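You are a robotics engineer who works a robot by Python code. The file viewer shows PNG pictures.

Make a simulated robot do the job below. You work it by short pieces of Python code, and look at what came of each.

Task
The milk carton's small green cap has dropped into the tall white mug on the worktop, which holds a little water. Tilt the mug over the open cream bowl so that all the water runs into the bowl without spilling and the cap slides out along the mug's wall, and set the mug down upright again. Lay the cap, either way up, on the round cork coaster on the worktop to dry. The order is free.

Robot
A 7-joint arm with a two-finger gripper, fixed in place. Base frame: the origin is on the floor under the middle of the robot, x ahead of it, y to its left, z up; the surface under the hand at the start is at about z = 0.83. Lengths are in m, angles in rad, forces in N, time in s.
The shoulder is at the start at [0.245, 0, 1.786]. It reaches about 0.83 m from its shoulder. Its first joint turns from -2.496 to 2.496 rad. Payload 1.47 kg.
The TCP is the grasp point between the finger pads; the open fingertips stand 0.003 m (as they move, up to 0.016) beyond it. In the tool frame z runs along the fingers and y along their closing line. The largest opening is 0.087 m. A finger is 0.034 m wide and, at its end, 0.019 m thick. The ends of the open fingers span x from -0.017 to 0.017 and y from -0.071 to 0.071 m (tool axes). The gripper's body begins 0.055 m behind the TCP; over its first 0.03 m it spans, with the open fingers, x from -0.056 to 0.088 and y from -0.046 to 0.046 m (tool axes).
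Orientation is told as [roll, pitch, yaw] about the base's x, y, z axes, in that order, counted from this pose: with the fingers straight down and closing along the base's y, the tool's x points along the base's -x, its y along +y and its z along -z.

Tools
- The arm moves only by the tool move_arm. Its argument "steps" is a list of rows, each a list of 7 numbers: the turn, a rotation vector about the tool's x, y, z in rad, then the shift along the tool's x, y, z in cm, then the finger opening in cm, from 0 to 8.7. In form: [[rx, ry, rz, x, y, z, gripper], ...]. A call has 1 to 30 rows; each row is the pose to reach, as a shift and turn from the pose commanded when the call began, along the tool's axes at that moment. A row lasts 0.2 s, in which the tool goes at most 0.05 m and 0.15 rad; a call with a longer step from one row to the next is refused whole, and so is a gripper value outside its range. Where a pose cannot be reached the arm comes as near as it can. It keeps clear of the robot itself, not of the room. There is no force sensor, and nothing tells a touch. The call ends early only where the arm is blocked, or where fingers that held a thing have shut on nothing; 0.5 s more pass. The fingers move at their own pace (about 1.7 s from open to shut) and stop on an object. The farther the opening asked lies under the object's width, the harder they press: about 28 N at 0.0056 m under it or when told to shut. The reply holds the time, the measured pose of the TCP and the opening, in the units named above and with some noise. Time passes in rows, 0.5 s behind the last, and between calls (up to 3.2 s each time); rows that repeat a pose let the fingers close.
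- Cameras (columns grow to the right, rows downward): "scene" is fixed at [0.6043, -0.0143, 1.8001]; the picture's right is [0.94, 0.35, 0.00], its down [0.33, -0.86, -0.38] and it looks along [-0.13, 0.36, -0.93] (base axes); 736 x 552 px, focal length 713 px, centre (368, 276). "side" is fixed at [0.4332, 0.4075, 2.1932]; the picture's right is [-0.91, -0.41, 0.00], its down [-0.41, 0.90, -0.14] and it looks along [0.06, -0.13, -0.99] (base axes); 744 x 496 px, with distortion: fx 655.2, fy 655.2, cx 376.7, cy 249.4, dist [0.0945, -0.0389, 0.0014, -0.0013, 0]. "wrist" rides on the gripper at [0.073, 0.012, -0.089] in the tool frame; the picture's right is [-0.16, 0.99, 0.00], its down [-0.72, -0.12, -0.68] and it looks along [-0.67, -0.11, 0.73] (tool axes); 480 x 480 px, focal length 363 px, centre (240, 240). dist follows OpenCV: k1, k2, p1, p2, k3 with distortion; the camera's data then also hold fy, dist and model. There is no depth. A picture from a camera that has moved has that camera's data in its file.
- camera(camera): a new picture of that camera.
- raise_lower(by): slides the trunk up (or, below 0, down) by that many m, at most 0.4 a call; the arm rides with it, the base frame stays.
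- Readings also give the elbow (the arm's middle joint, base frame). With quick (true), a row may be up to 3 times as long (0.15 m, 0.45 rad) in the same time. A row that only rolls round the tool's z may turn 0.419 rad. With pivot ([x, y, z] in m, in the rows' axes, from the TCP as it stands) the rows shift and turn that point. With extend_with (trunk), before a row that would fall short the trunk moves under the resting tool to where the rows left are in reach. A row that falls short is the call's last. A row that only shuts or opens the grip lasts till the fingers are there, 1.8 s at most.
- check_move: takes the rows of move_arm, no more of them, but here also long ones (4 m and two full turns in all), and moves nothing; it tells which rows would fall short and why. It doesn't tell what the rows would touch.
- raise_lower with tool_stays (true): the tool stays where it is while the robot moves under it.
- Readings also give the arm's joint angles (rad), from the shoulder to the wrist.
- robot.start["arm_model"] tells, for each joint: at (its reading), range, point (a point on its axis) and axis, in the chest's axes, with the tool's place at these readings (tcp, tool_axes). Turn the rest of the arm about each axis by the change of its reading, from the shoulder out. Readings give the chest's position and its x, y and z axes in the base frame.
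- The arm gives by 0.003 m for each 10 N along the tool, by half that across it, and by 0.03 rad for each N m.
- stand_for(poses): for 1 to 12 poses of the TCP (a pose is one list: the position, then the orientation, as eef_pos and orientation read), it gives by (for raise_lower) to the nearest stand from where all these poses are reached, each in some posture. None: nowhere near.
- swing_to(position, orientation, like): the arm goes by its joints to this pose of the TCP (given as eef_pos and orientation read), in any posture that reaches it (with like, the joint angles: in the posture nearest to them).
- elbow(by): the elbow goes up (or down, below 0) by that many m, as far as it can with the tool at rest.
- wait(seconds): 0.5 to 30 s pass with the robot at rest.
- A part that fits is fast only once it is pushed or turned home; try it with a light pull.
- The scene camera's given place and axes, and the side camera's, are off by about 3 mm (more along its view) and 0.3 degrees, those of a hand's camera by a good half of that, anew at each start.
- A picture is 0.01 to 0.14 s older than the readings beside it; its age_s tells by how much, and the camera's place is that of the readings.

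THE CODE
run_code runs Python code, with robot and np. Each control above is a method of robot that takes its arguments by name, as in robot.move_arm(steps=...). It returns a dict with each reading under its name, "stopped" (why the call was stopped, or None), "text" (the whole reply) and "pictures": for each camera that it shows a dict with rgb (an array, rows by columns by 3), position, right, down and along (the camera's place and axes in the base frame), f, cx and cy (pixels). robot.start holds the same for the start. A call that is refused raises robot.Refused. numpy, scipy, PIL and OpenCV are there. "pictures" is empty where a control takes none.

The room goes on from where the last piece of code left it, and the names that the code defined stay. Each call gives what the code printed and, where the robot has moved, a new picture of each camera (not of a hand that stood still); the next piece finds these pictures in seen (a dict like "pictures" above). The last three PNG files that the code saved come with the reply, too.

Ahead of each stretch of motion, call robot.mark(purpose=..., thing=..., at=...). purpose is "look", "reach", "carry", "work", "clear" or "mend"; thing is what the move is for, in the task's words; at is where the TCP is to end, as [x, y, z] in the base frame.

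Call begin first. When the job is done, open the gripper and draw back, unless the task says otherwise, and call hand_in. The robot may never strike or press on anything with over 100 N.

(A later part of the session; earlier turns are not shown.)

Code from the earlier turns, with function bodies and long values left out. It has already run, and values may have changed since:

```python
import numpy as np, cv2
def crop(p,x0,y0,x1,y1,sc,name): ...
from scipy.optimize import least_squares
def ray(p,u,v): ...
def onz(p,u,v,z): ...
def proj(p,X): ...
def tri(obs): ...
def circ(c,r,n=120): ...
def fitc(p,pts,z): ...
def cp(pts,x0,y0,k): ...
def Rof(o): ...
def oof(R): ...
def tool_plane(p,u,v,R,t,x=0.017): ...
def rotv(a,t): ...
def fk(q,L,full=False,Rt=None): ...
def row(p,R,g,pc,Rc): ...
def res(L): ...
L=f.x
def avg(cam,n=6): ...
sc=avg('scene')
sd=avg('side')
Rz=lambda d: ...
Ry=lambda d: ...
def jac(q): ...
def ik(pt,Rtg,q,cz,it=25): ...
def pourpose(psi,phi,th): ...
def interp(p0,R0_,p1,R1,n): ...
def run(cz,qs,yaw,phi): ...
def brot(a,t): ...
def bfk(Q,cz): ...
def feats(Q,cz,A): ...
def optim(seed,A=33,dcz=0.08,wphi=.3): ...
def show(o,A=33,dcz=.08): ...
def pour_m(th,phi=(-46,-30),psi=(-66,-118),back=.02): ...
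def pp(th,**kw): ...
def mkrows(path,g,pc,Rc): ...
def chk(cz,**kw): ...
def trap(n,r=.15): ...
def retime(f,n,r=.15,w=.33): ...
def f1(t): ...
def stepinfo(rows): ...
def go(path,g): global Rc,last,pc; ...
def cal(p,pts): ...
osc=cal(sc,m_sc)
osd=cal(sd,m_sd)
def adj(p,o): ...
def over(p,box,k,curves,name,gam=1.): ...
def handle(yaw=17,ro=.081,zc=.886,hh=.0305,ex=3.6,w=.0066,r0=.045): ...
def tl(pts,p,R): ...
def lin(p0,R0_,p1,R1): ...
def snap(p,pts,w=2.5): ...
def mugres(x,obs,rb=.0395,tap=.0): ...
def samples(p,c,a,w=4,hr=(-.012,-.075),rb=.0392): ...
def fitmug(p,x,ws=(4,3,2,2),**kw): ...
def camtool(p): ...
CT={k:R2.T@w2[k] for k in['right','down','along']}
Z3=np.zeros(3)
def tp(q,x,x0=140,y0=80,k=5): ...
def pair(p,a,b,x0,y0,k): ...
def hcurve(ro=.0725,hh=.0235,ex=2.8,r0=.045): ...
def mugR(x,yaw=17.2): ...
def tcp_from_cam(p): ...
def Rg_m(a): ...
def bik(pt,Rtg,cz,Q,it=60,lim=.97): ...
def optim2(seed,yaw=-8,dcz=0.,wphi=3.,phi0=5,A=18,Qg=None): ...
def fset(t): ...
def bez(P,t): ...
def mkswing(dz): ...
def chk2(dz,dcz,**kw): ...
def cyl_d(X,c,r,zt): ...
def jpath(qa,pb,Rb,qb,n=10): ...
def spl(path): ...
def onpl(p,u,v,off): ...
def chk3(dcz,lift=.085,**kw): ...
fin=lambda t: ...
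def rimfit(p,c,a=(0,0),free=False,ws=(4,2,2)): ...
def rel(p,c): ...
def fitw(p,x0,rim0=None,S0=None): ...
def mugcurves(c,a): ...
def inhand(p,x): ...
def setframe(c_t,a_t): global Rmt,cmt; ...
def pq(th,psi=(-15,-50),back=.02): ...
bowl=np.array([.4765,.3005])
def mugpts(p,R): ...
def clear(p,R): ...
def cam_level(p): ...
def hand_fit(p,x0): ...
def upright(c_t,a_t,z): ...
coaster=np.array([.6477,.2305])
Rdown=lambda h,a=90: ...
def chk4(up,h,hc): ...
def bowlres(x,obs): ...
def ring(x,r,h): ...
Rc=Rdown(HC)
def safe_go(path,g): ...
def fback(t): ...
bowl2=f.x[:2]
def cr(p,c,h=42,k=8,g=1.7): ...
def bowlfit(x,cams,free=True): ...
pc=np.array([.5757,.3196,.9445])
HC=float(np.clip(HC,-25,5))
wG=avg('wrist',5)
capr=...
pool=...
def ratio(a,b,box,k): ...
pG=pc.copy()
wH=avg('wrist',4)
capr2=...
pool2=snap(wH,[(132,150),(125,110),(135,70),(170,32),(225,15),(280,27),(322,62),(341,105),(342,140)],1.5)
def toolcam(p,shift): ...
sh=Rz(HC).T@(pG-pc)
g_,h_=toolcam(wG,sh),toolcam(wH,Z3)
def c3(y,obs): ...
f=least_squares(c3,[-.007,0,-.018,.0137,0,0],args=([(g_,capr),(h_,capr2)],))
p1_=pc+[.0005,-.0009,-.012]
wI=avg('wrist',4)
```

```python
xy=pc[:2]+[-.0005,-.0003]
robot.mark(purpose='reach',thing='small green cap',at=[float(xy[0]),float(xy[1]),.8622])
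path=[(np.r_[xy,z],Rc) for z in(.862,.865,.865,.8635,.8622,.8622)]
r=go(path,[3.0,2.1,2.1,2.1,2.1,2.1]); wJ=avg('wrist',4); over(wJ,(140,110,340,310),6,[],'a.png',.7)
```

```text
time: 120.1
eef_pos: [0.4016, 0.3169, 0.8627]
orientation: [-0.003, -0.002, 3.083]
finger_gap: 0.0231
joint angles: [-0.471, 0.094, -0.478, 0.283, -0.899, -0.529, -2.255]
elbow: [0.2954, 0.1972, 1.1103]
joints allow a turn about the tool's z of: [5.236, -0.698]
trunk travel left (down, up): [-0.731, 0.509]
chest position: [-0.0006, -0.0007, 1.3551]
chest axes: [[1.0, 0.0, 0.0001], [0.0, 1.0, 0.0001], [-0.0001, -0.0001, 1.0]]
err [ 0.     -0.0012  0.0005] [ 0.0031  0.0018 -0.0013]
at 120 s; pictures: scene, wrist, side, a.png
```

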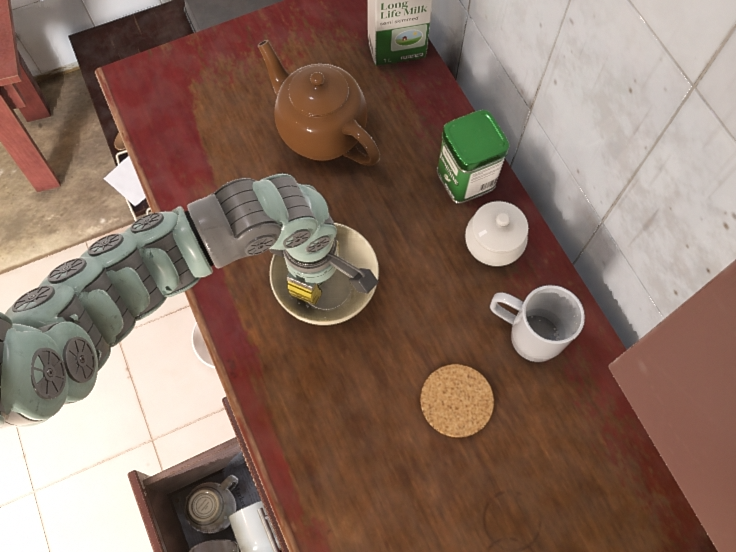

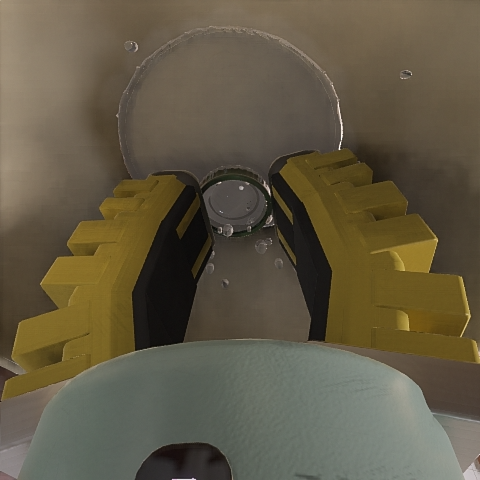

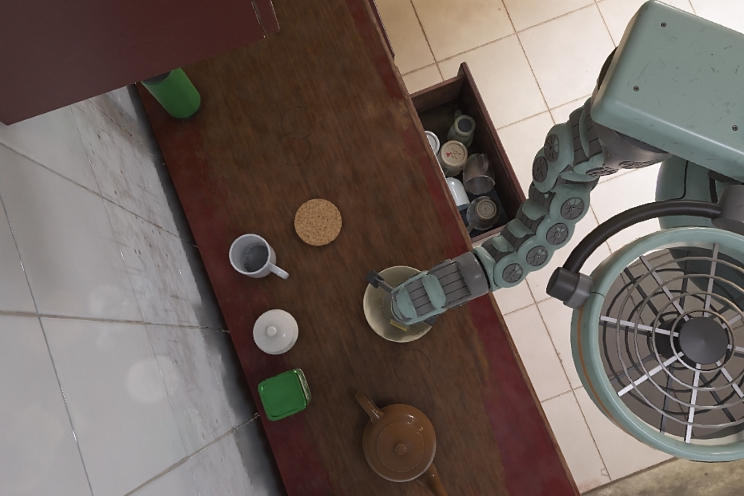

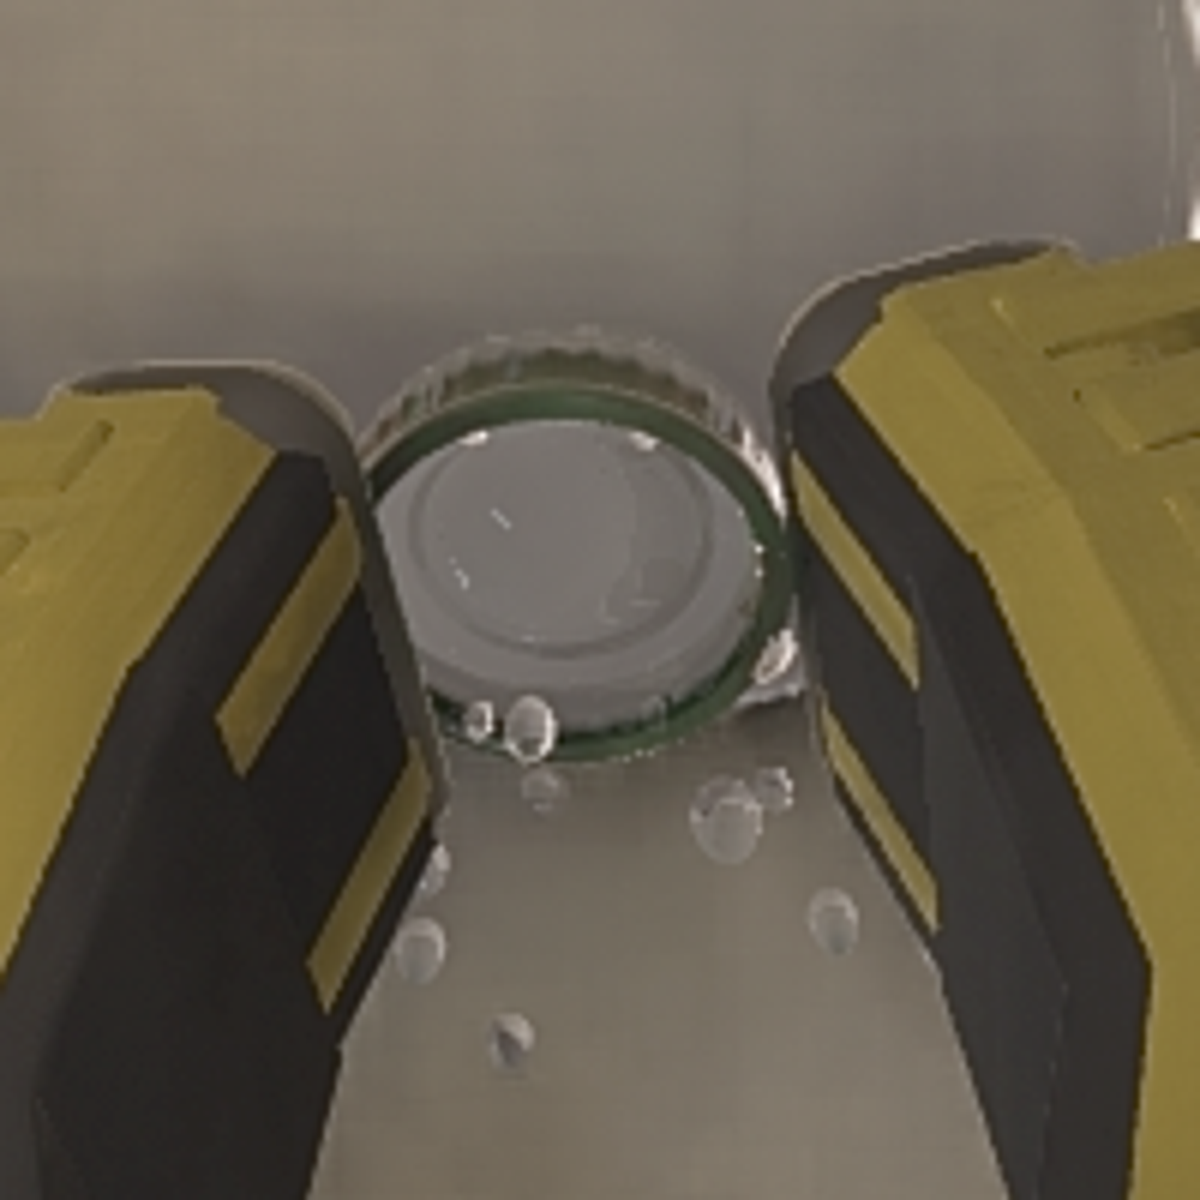

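```python
p1_=pc+[.019,-.0005,-.0012]
robot.mark(purpose='mend',thing='small green cap',at=list(map(float,p1_)))
r=safe_go([(pc,Rc)]+retime(lin(pc,Rc,p1_,Rc),7,.3),1.7); wK=avg('wrist',4); over(wK,(140,110,340,310),6,[],'a.png',.7)
```

```text
time: 122.8
eef_pos: [0.4205, 0.3171, 0.8633]
orientation: [-0.007, -0.005, 3.084]
finger_gap: 0.017
joint angles: [-0.424, 0.112, -0.464, 0.267, -0.85, -0.529, -2.265]
elbow: [0.3131, 0.1991, 1.1094]
joints allow a turn about the tool's z of: [5.236, -0.698]
trunk travel left (down, up): [-0.731, 0.509]
chest position: [-0.0007, -0.0006, 1.355]
chest axes: [[1.0, 0.0, 0.0001], [0.0, 1.0, 0.0003], [-0.0001, -0.0003, 1.0]]
err [-0.0001 -0.0005  0.0023] [ 0.0073  0.0046 -0.0003]
at 123 s; pictures: scene, wrist, side, a.png
```

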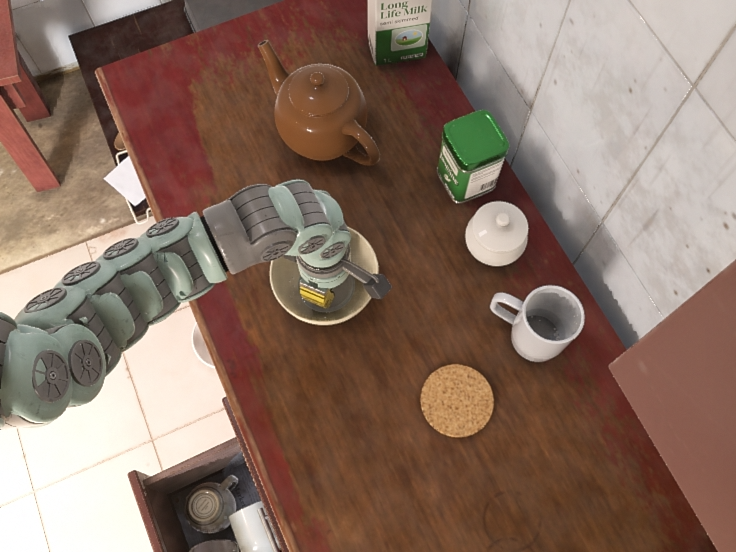

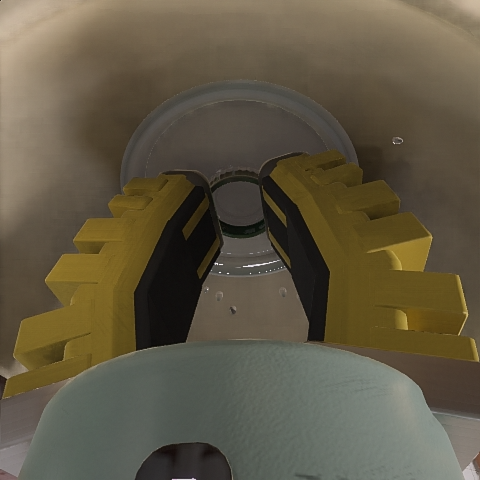

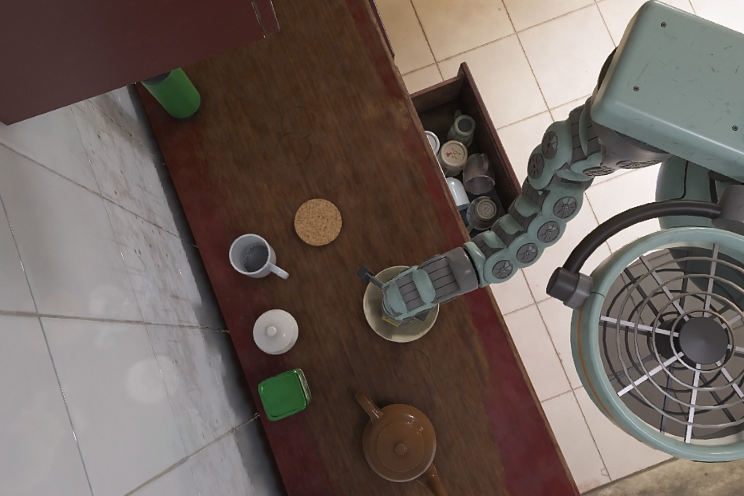

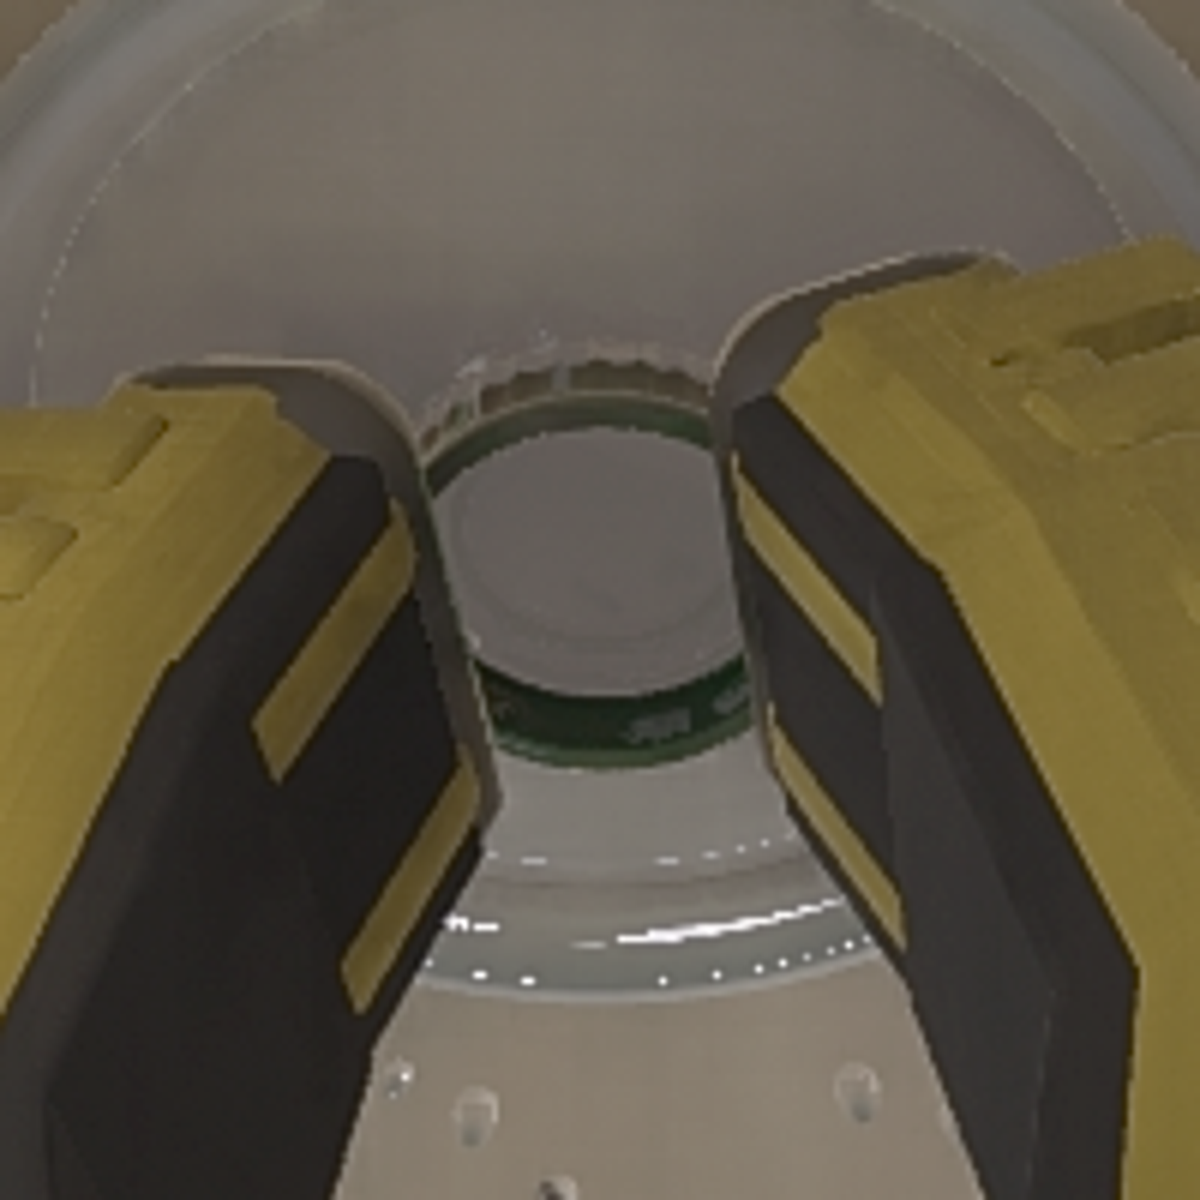

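```python
k_=toolcam(wK,Z3)
capk=cp([(425,468),(500,412),(600,390),(700,410),(500,757),(600,771),(690,760),(750,735)],140,110,6)
poolk=np.r_[snap(wK,[(120,180),(126,148),(150,112),(190,88),(235,79),(280,85),(320,106),(348,135),(359,160)],2),cp([(430,985),(560,1004),(700,1000),(860,958)],140,110,6)]
for z in[-.012,-.014,-.016,-.018,-.020]: print(z,fitc(k_,capk,z),fitc(k_,poolk,z))
sdK=adj(avg('side',3),osd); print(bowlfit([*bowl2,.8923,0,0],[(sdK,(20,140)),(adj(seen['scene'],osc),(220,330))],False))
```

```text
-0.012 [-0.0057 -0.0001  0.014   0.0002] [-0.0014 -0.0003  0.0403  0.0002]
-0.014 [-0.0072  0.0002  0.0143  0.0002] [-0.0029 -0.0001  0.0411  0.0002]
-0.016 [-0.0088  0.0004  0.0146  0.0002] [-0.0044  0.0001  0.0418  0.0002]
-0.018 [-0.0103  0.0007  0.0149  0.0002] [-0.0058  0.0004  0.0426  0.0002]
-0.02 [-0.0119  0.0009  0.0152  0.0002] [-0.0073  0.0006  0.0434  0.0002]
(array([0.4181, 0.3202, 0.8845, 0.    , 0.    , 0.0751]), np.float64(0.25524007328148884))
at 123 s; pictures: none, as the robot has not moved
```

```python
xy=pc[:2]+[-.0042,-.0004]
robot.mark(purpose='reach',thing='small green cap',at=[float(xy[0]),float(xy[1]),.8565])
path=[(pc+[0,0,.002],Rc),(pc+[0,0,.002],Rc),(np.r_[(xy+pc[:2])/2,.862],Rc),(np.r_[xy,.860],Rc),(np.r_[xy,.858],Rc),(np.r_[xy,.857],Rc)]
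r=safe_go(path,3.0); wL=avg('wrist',3); over(wL,(140,110,340,310),5,[],'a.png',.7)
```

```text
time: 124.3
eef_pos: [0.4176, 0.3159, 0.8585]
orientation: [0.005, 0.0, 3.088]
finger_gap: 0.0316
joint angles: [-0.428, 0.112, -0.461, 0.26, -0.852, -0.524, -2.244]
elbow: [0.3097, 0.1979, 1.1061]
joints allow a turn about the tool's z of: [5.236, -0.698]
trunk travel left (down, up): [-0.731, 0.509]
chest position: [-0.0006, -0.0005, 1.3551]
chest axes: [[1.0, 0.0, 0.0003], [0.0, 1.0, 0.0003], [-0.0003, -0.0003, 1.0]]
err [ 0.0012 -0.0013  0.0015] [-0.005   0.0003  0.0037]
at 124 s; pictures: scene, wrist, side, a.png
```

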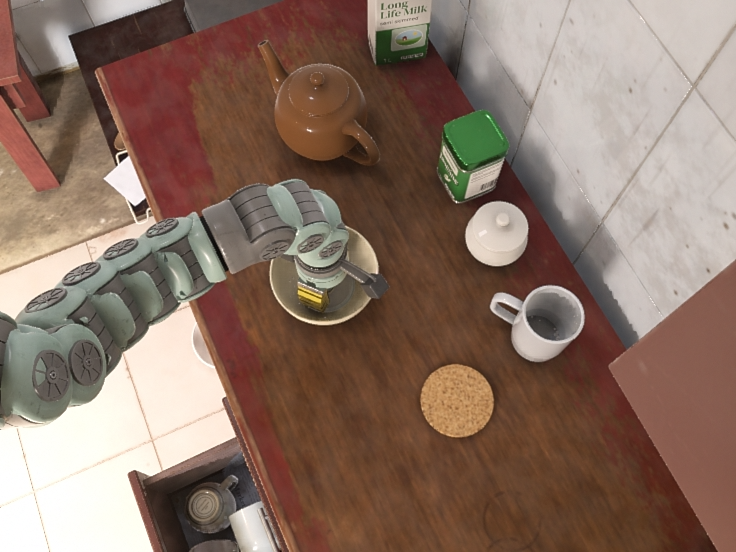

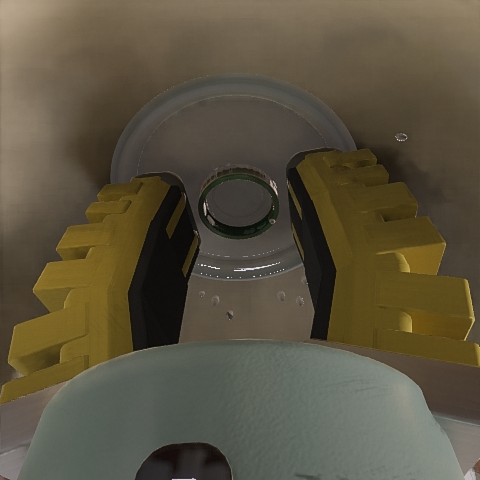

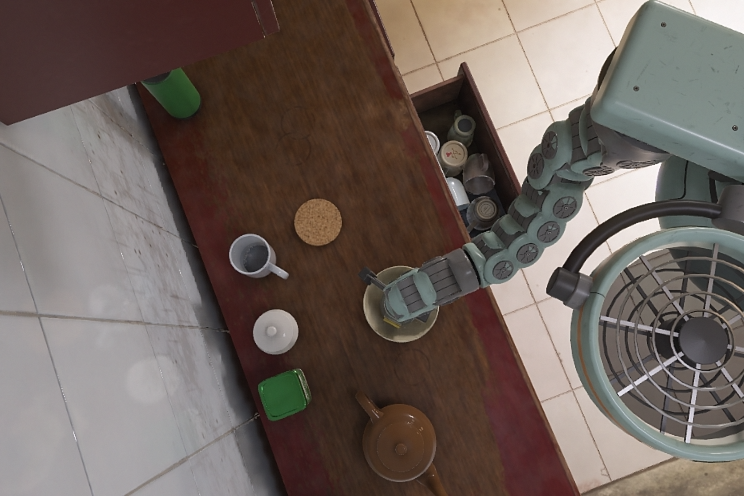

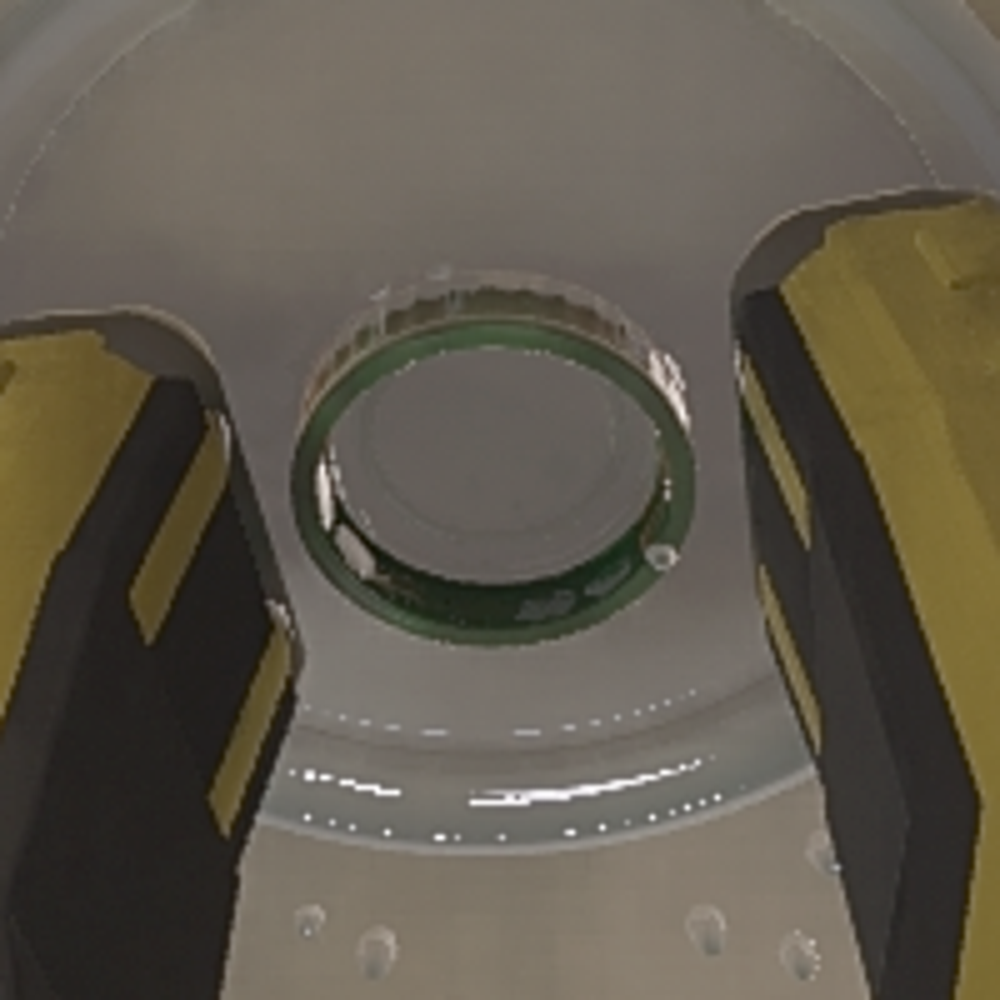

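```python
r=safe_go([(pc,Rc),(pc+[0,0,-.0006],Rc),(pc+[0,0,-.0012],Rc),(pc+[0,0,-.0012],Rc),(pc+[0,0,-.0012],Rc)],[2.65,2.65,2.65,2.65,2.1])
wM=avg('wrist',3); over(wM,(140,110,340,310),5,[],'a.png',.7)
```

```text
time: 126.9
eef_pos: [0.4169, 0.3158, 0.8574]
orientation: [0.002, 0.0, 3.088]
finger_gap: 0.0234
joint angles: [-0.426, 0.11, -0.459, 0.26, -0.85, -0.52, -2.246]
elbow: [0.3092, 0.1975, 1.1062]
joints allow a turn about the tool's z of: [5.236, -0.698]
trunk travel left (down, up): [-0.731, 0.509]
chest position: [-0.0006, -0.0007, 1.355]
chest axes: [[1.0, 0.0, 0.0002], [0.0, 1.0, 0.0001], [-0.0002, -0.0001, 1.0]]
err [ 0.0005 -0.0014  0.0016] [-0.002   0.0001  0.0037]
at 127 s; pictures: scene, wrist, side, a.png
```

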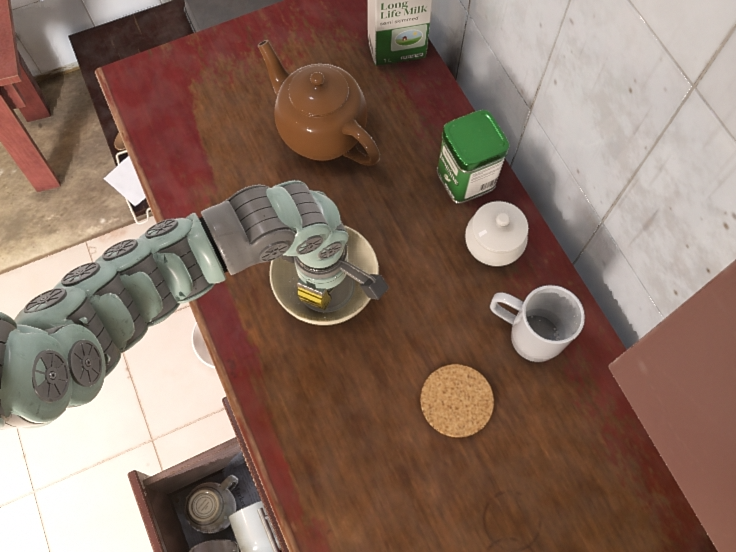

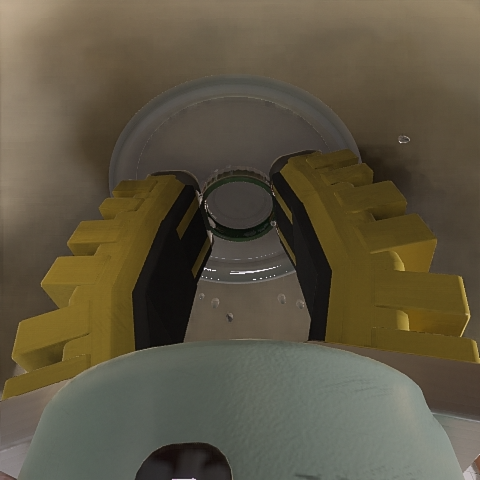

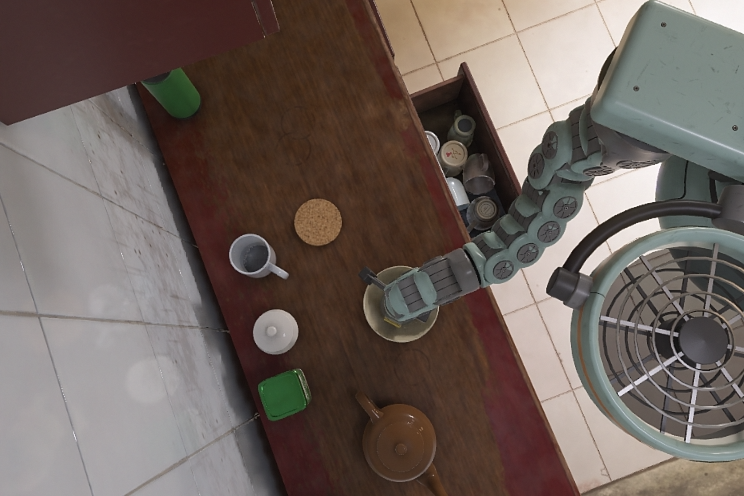

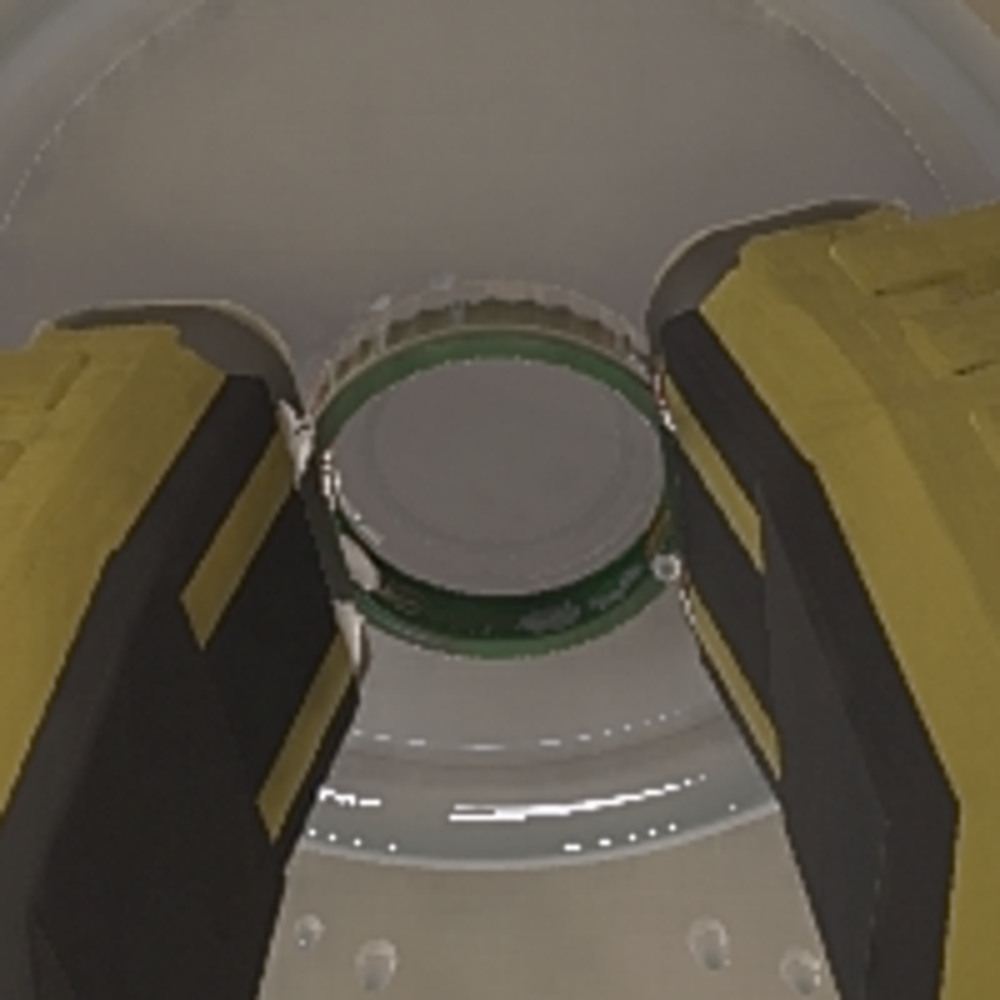

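```python
zgrasp=.8574; p1_=pc+[.003,-.001,.018]
robot.mark(purpose='carry',thing='small green cap',at=[float(coaster[0]),float(coaster[1]),.856])
r=safe_go(retime(lin(pc,Rc,p1_,Rc),5,.35),2.1); wN=avg('wrist',3); over(wN,(140,110,340,310),5,[],'a.png',.7)
```

```text
time: 128.3
eef_pos: [0.4197, 0.3165, 0.8741]
orientation: [0.003, 0.0, 3.09]
finger_gap: 0.0228
joint angles: [-0.456, 0.11, -0.473, 0.286, -0.88, -0.545, -2.29]
elbow: [0.308, 0.2025, 1.1156]
joints allow a turn about the tool's z of: [5.236, -0.698]
trunk travel left (down, up): [-0.731, 0.509]
chest position: [-0.0007, -0.0007, 1.355]
chest axes: [[1.0, 0.0, 0.0001], [0.0, 1.0, 0.0], [-0.0001, 0.0, 1.0]]
err [0.0003 0.0003 0.0003] [-0.003   0.0002  0.0057]
at 128 s; pictures: scene, wrist, side, a.png
```

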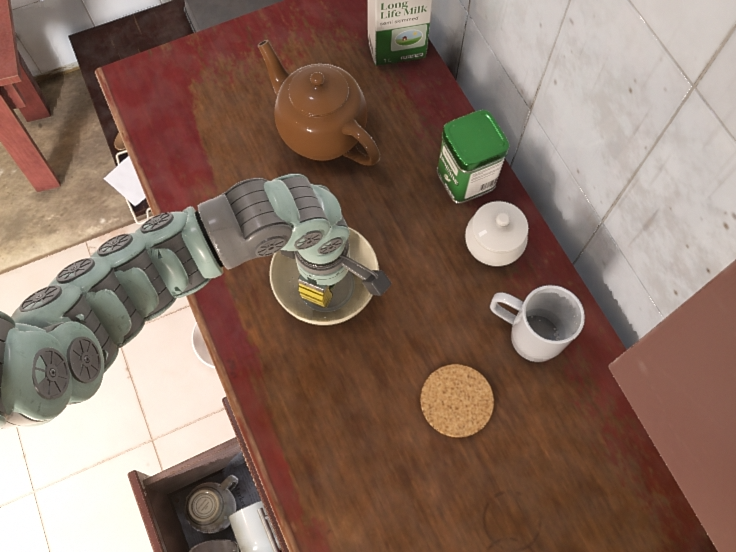

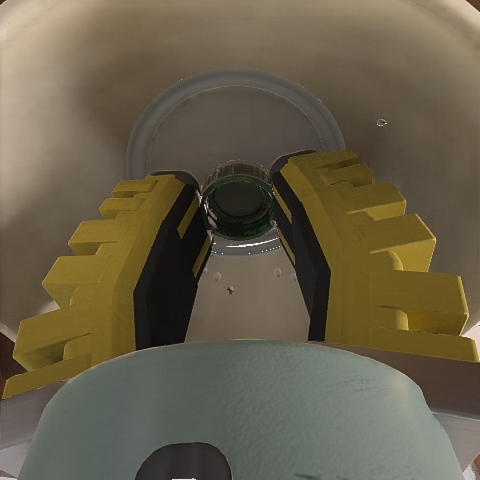

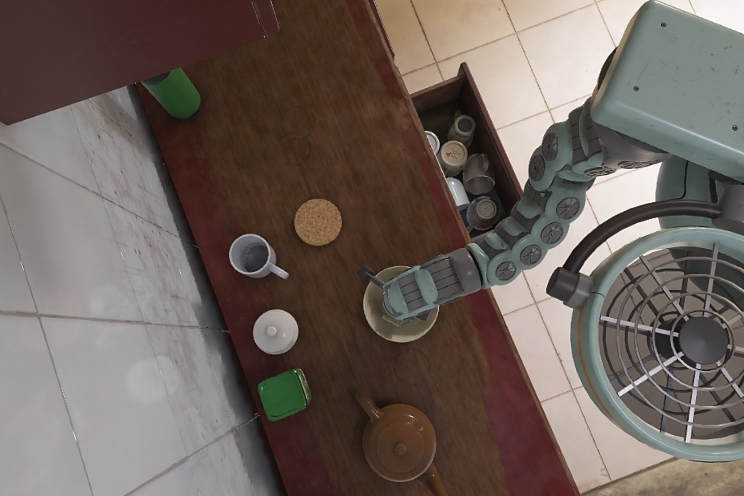

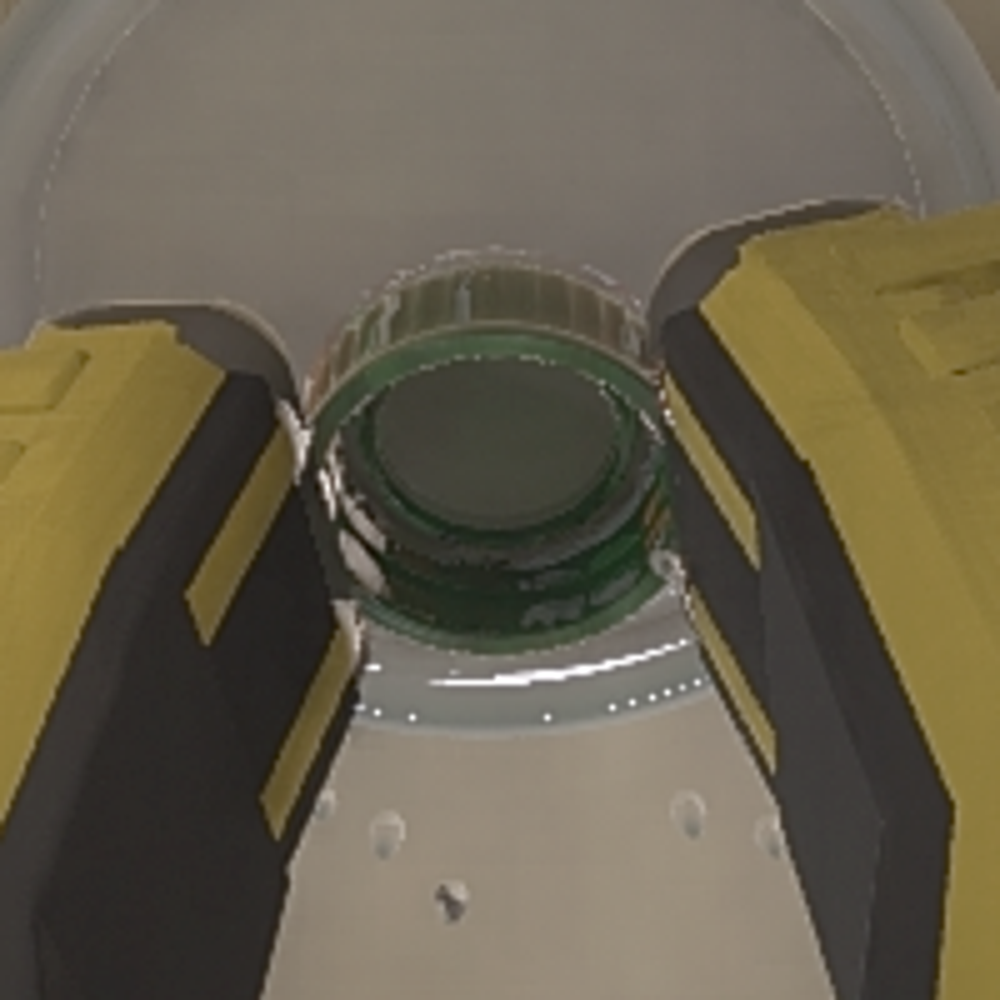

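```python
dv=bowl-bowl2; HD=float(np.degrees(np.arctan2(dv[1],dv[0]))); u=dv/np.linalg.norm(dv); bc=np.array([.4168,.3178])
p_t=np.r_[bc+.022*u,.870]; p_m=np.r_[bc+.047*u,.870]; p_e=np.r_[bc+(.027+np.linalg.norm(dv))*u,.870]
robot.mark(purpose='mend',thing='open cream bowl',at=list(map(float,p_e)))
path=[lin(pc,Rc,p_t,Rdown(HD))(t) for t in(.12,.34,.58,.8,1)]+[(p_t+(p_m-p_t)*t,Rdown(HD)) for t in(.16,.32,.48,.64,.8,.93,1)]
r=safe_go(path,2.1); sdK=adj(avg('side',2),osd); scK=adj(avg('scene',2),osc)
C=[(circ([*bowl,.8923],.0755),(0,200,0)),(circ([*(bowl2+.02*u),.8923],.0755),(255,0,0))]; over(scK,(255,205,430,365),6,C,'a.png')
```

```text
time: 131.1
eef_pos: [0.4615, 0.3038, 0.8711]
orientation: [0.0, -0.001, 2.823]
finger_gap: 0.0223
joint angles: [-0.354, 0.136, -0.438, 0.264, -0.785, -0.541, -2.077]
elbow: [0.3414, 0.1932, 1.1119]
joints allow a turn about the tool's z of: [5.061, -0.873]
trunk travel left (down, up): [-0.731, 0.509]
chest position: [-0.0009, -0.0005, 1.355]
chest axes: [[1.0, 0.0, -0.0003], [0.0, 1.0, 0.0003], [0.0003, -0.0003, 1.0]]
err [0.0001 0.0007 0.0011] [0.0003 0.0009 0.0003]
at 132 s; pictures: scene, wrist, side, a.png
```

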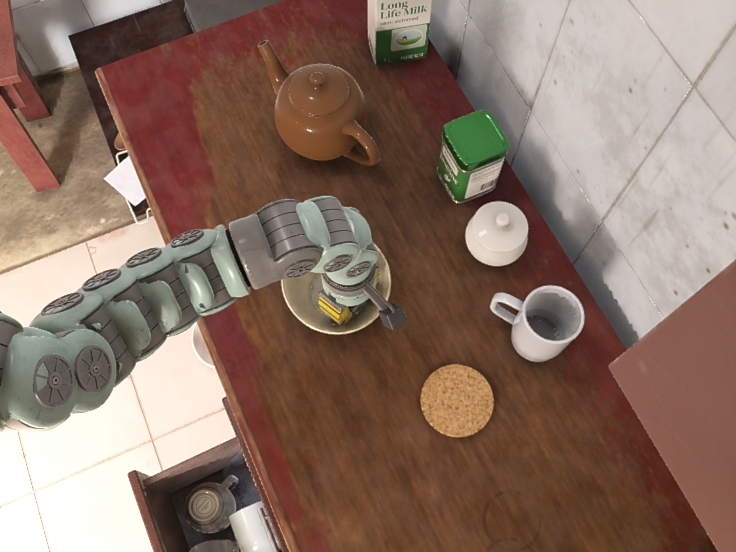

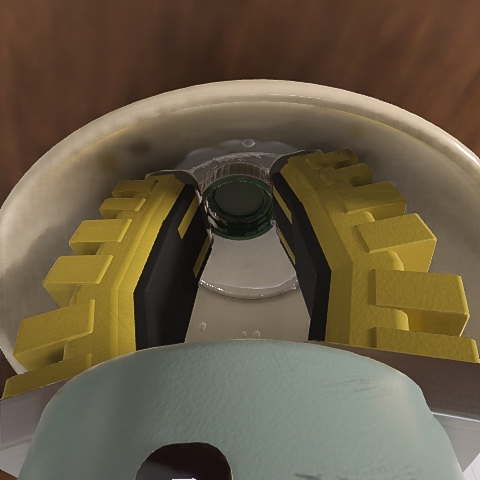

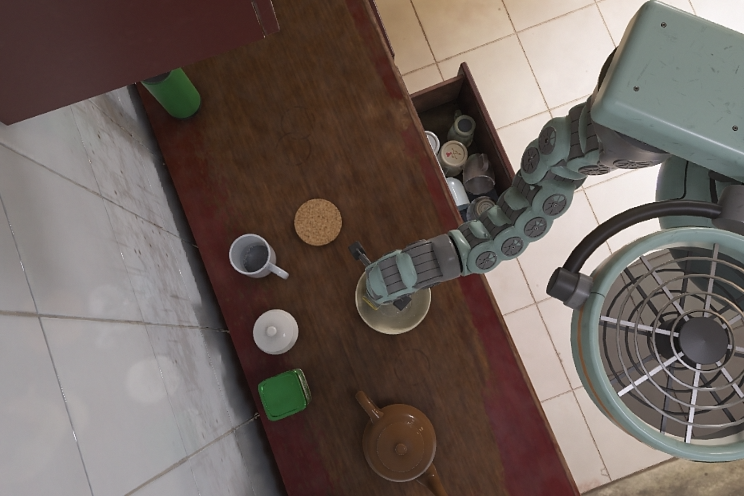

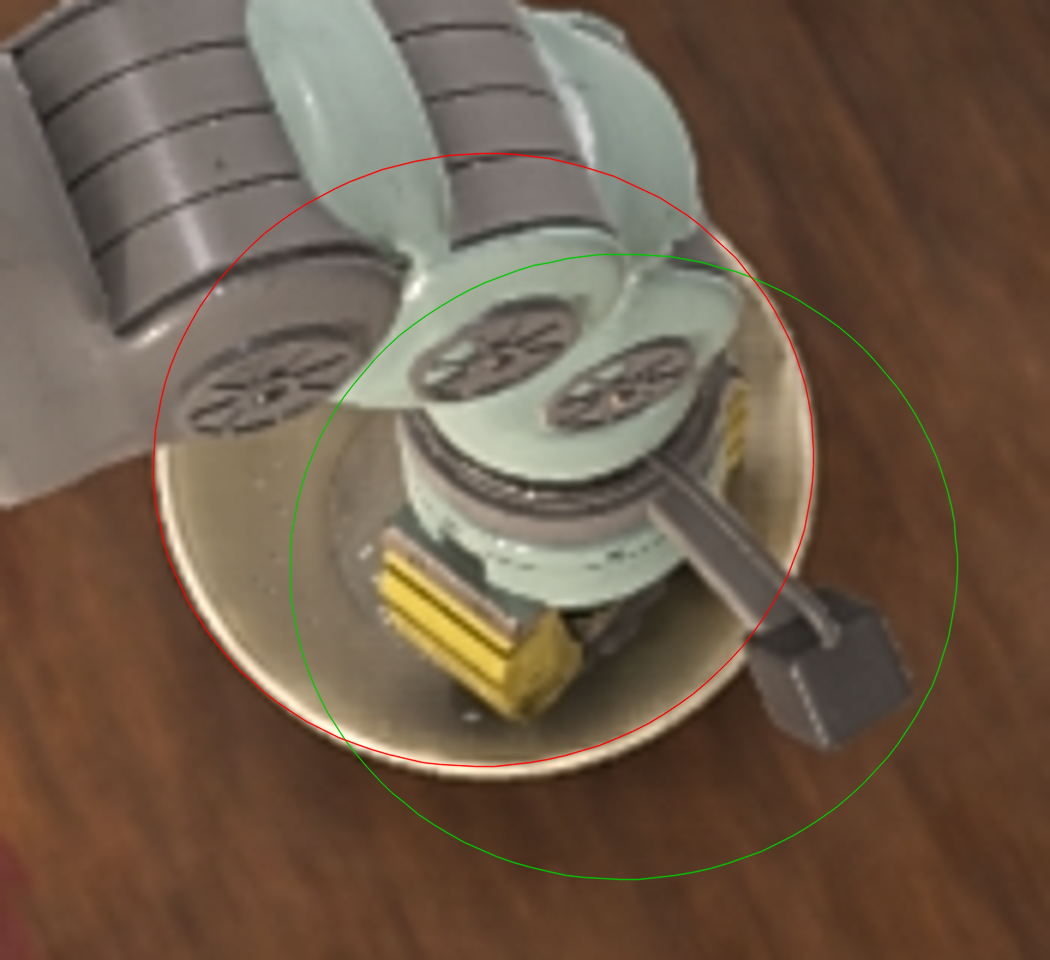

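```python
p_e=np.r_[bc+(.025+np.linalg.norm(dv))*u,.870]; u3=np.r_[u,0]
robot.mark(purpose='mend',thing='open cream bowl',at=list(map(float,p_e)))
r=safe_go(retime(lin(pc,Rc,p_e,Rc),9,.3),2.1)
p_c=np.r_[coaster,.925]
way=[(pc,Rc),(pc-.004*u3+[0,0,.025],Rc),(pc+.002*u3+[0,0,.056],Rc),(pc+.04*u3+[0,0,.07],Rc),(pc+.10*u3+[0,0,.066],Rc),(p_c,Rc)]
path=retime(spl(way),14,.3)
robot.mark(purpose='carry',thing='small green cap',at=[float(coaster[0]),float(coaster[1]),.857])
r=safe_go(path,2.1); wO=avg('wrist',4); over(wO,(60,0,420,300),4,[],'a.png',.8)
```

```text
time: 133.8
eef_pos: [0.4993, 0.2901, 0.8721]
orientation: [0.0, 0.001, 2.823]
finger_gap: 0.0223
joint angles: [-0.267, 0.169, -0.41, 0.232, -0.693, -0.534, -2.105]
elbow: [0.3813, 0.1836, 1.1136]
joints allow a turn about the tool's z of: [5.061, -1.396]
trunk travel left (down, up): [-0.731, 0.509]
chest position: [-0.0008, -0.0006, 1.355]
chest axes: [[1.0, 0.0, -0.0002], [0.0, 1.0, 0.0003], [0.0002, -0.0003, 1.0]]
err [ 0.0005 -0.0006  0.0021] [-0.0003 -0.0009  0.0003]
time: 137.1
eef_pos: [0.6481, 0.2305, 0.9269]
orientation: [-0.006, 0.001, 2.824]
finger_gap: 0.0223
joint angles: [-0.154, 0.405, -0.234, 0.031, -0.157, -0.457, -2.197]
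elbow: [0.5276, 0.14, 1.1967]
joints allow a turn about the tool's z of: [5.411, -0.698]
trunk travel left (down, up): [-0.731, 0.509]
chest position: [-0.0008, -0.0007, 1.355]
chest axes: [[1.0, 0.0, -0.0001], [0.0, 1.0, 0.0001], [0.0001, -0.0001, 1.0]]
err [0.0004 0.     0.0019] [ 0.0054 -0.0028  0.0013]
at 137 s; pictures: scene, wrist, side, a.png
```

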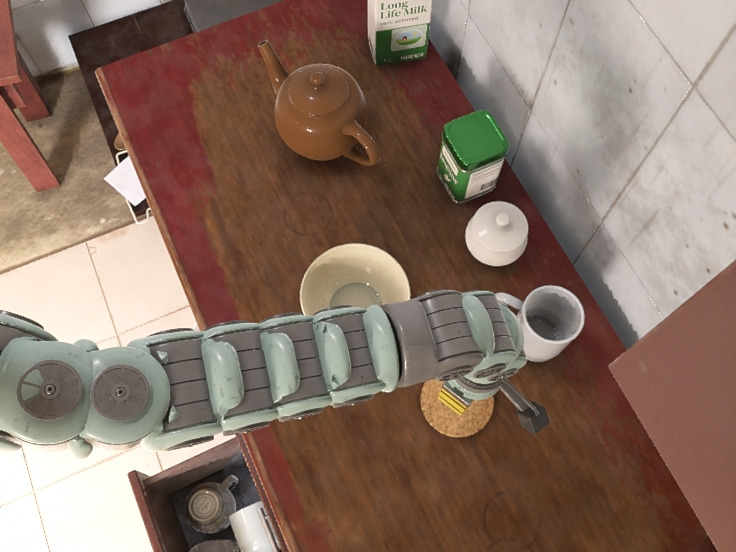

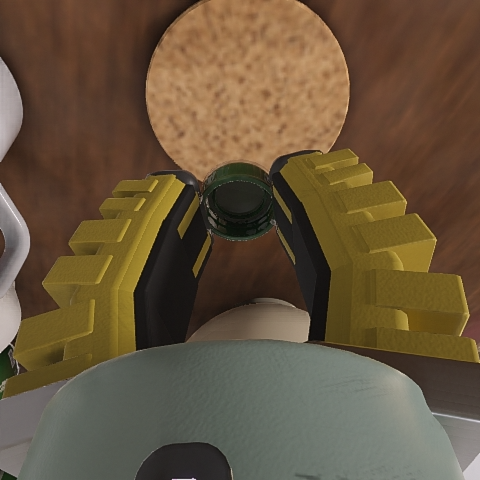

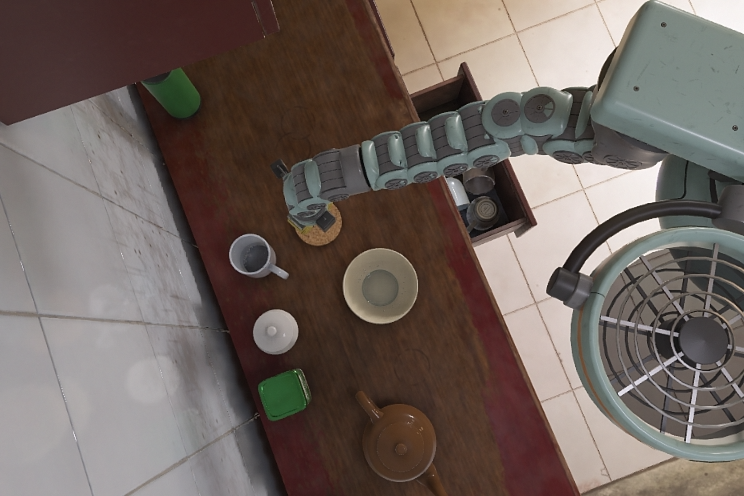

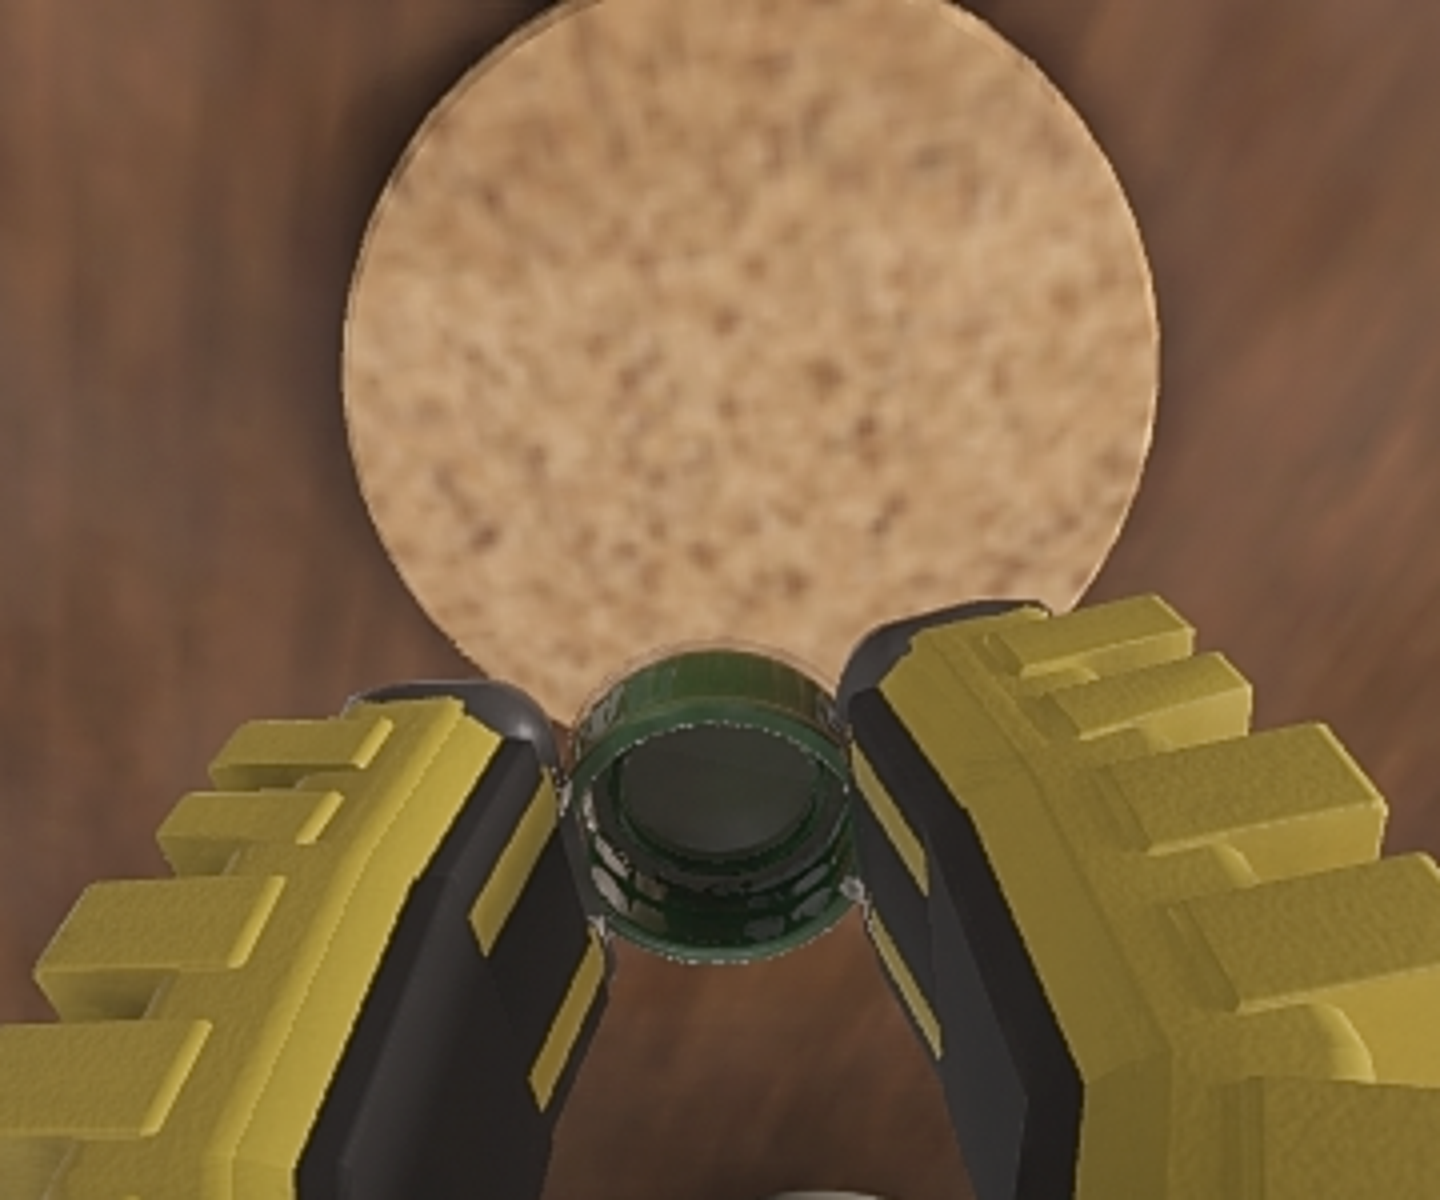

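```python
for p_,c_,rad in[(adj(sd,osd),(318.2,222.3),(24,23.7)),(adj(sc,osc),(457.5,400.8),(36.7,36.5))]:
    t=np.linspace(0,2*np.pi,40); U=snap(p_,np.c_[c_[0]+rad[0]*np.cos(t),c_[1]+rad[1]*np.sin(t)],2); print(fitc(p_,U,.836))
cw=snap(wO,cp([(560,722),(450,632),(375,510),(347,360),(385,205),(470,85)],60,0,4),1); cw=np.r_[cw,snap(wO,cp([(960,8),(1070,100),(1140,225),(1160,350),(1140,490),(1075,608)],60,0,4),1)]
o_=toolcam(wO,Z3)
for z in[-.082,-.086,-.09,-.094]: print(z,fitc(o_,cw,z))
print(fk(np.array(r['joint angles']),L)[0]+r['chest position'])
pc=np.array([.648,.2305,.9266])
r=robot.raise_lower(by=-.06); print(r['stopped'],r['text']); pc=pc+[0,0,-.06]
wP=avg('wrist',4); over(wP,(40,0,440,330),3,[],'a.png',.8)
```

```text
[0.6464 0.2312 0.0498 0.0003]
[0.647  0.2285 0.05   0.0004]
-0.082 [-0.0003 -0.0043  0.0482  0.0003]
-0.086 [-0.002  -0.0041  0.0493  0.0003]
-0.09 [-0.0037 -0.0039  0.0504  0.0003]
-0.094 [-0.0054 -0.0037  0.0516  0.0003]
[0.6485 0.2301 0.9258]
None time: 138.4
eef_pos: [0.6485, 0.2295, 0.8667]
orientation: [-0.006, 0.002, 2.823]
finger_gap: 0.0223
joint angles: [-0.162, 0.403, -0.229, 0.031, -0.155, -0.457, -2.201]
elbow: [0.5288, 0.1394, 1.1378]
trunk travel left (down, up): [-0.671, 0.569]
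chest position: [-0.0001, -0.0001, 1.2979]
chest axes: [[1.0, 0.0, 0.0001], [0.0, 1.0, 0.0001], [-0.0001, -0.0001, 1.0]]
at 138 s; pictures: scene, wrist, side, a.png
```

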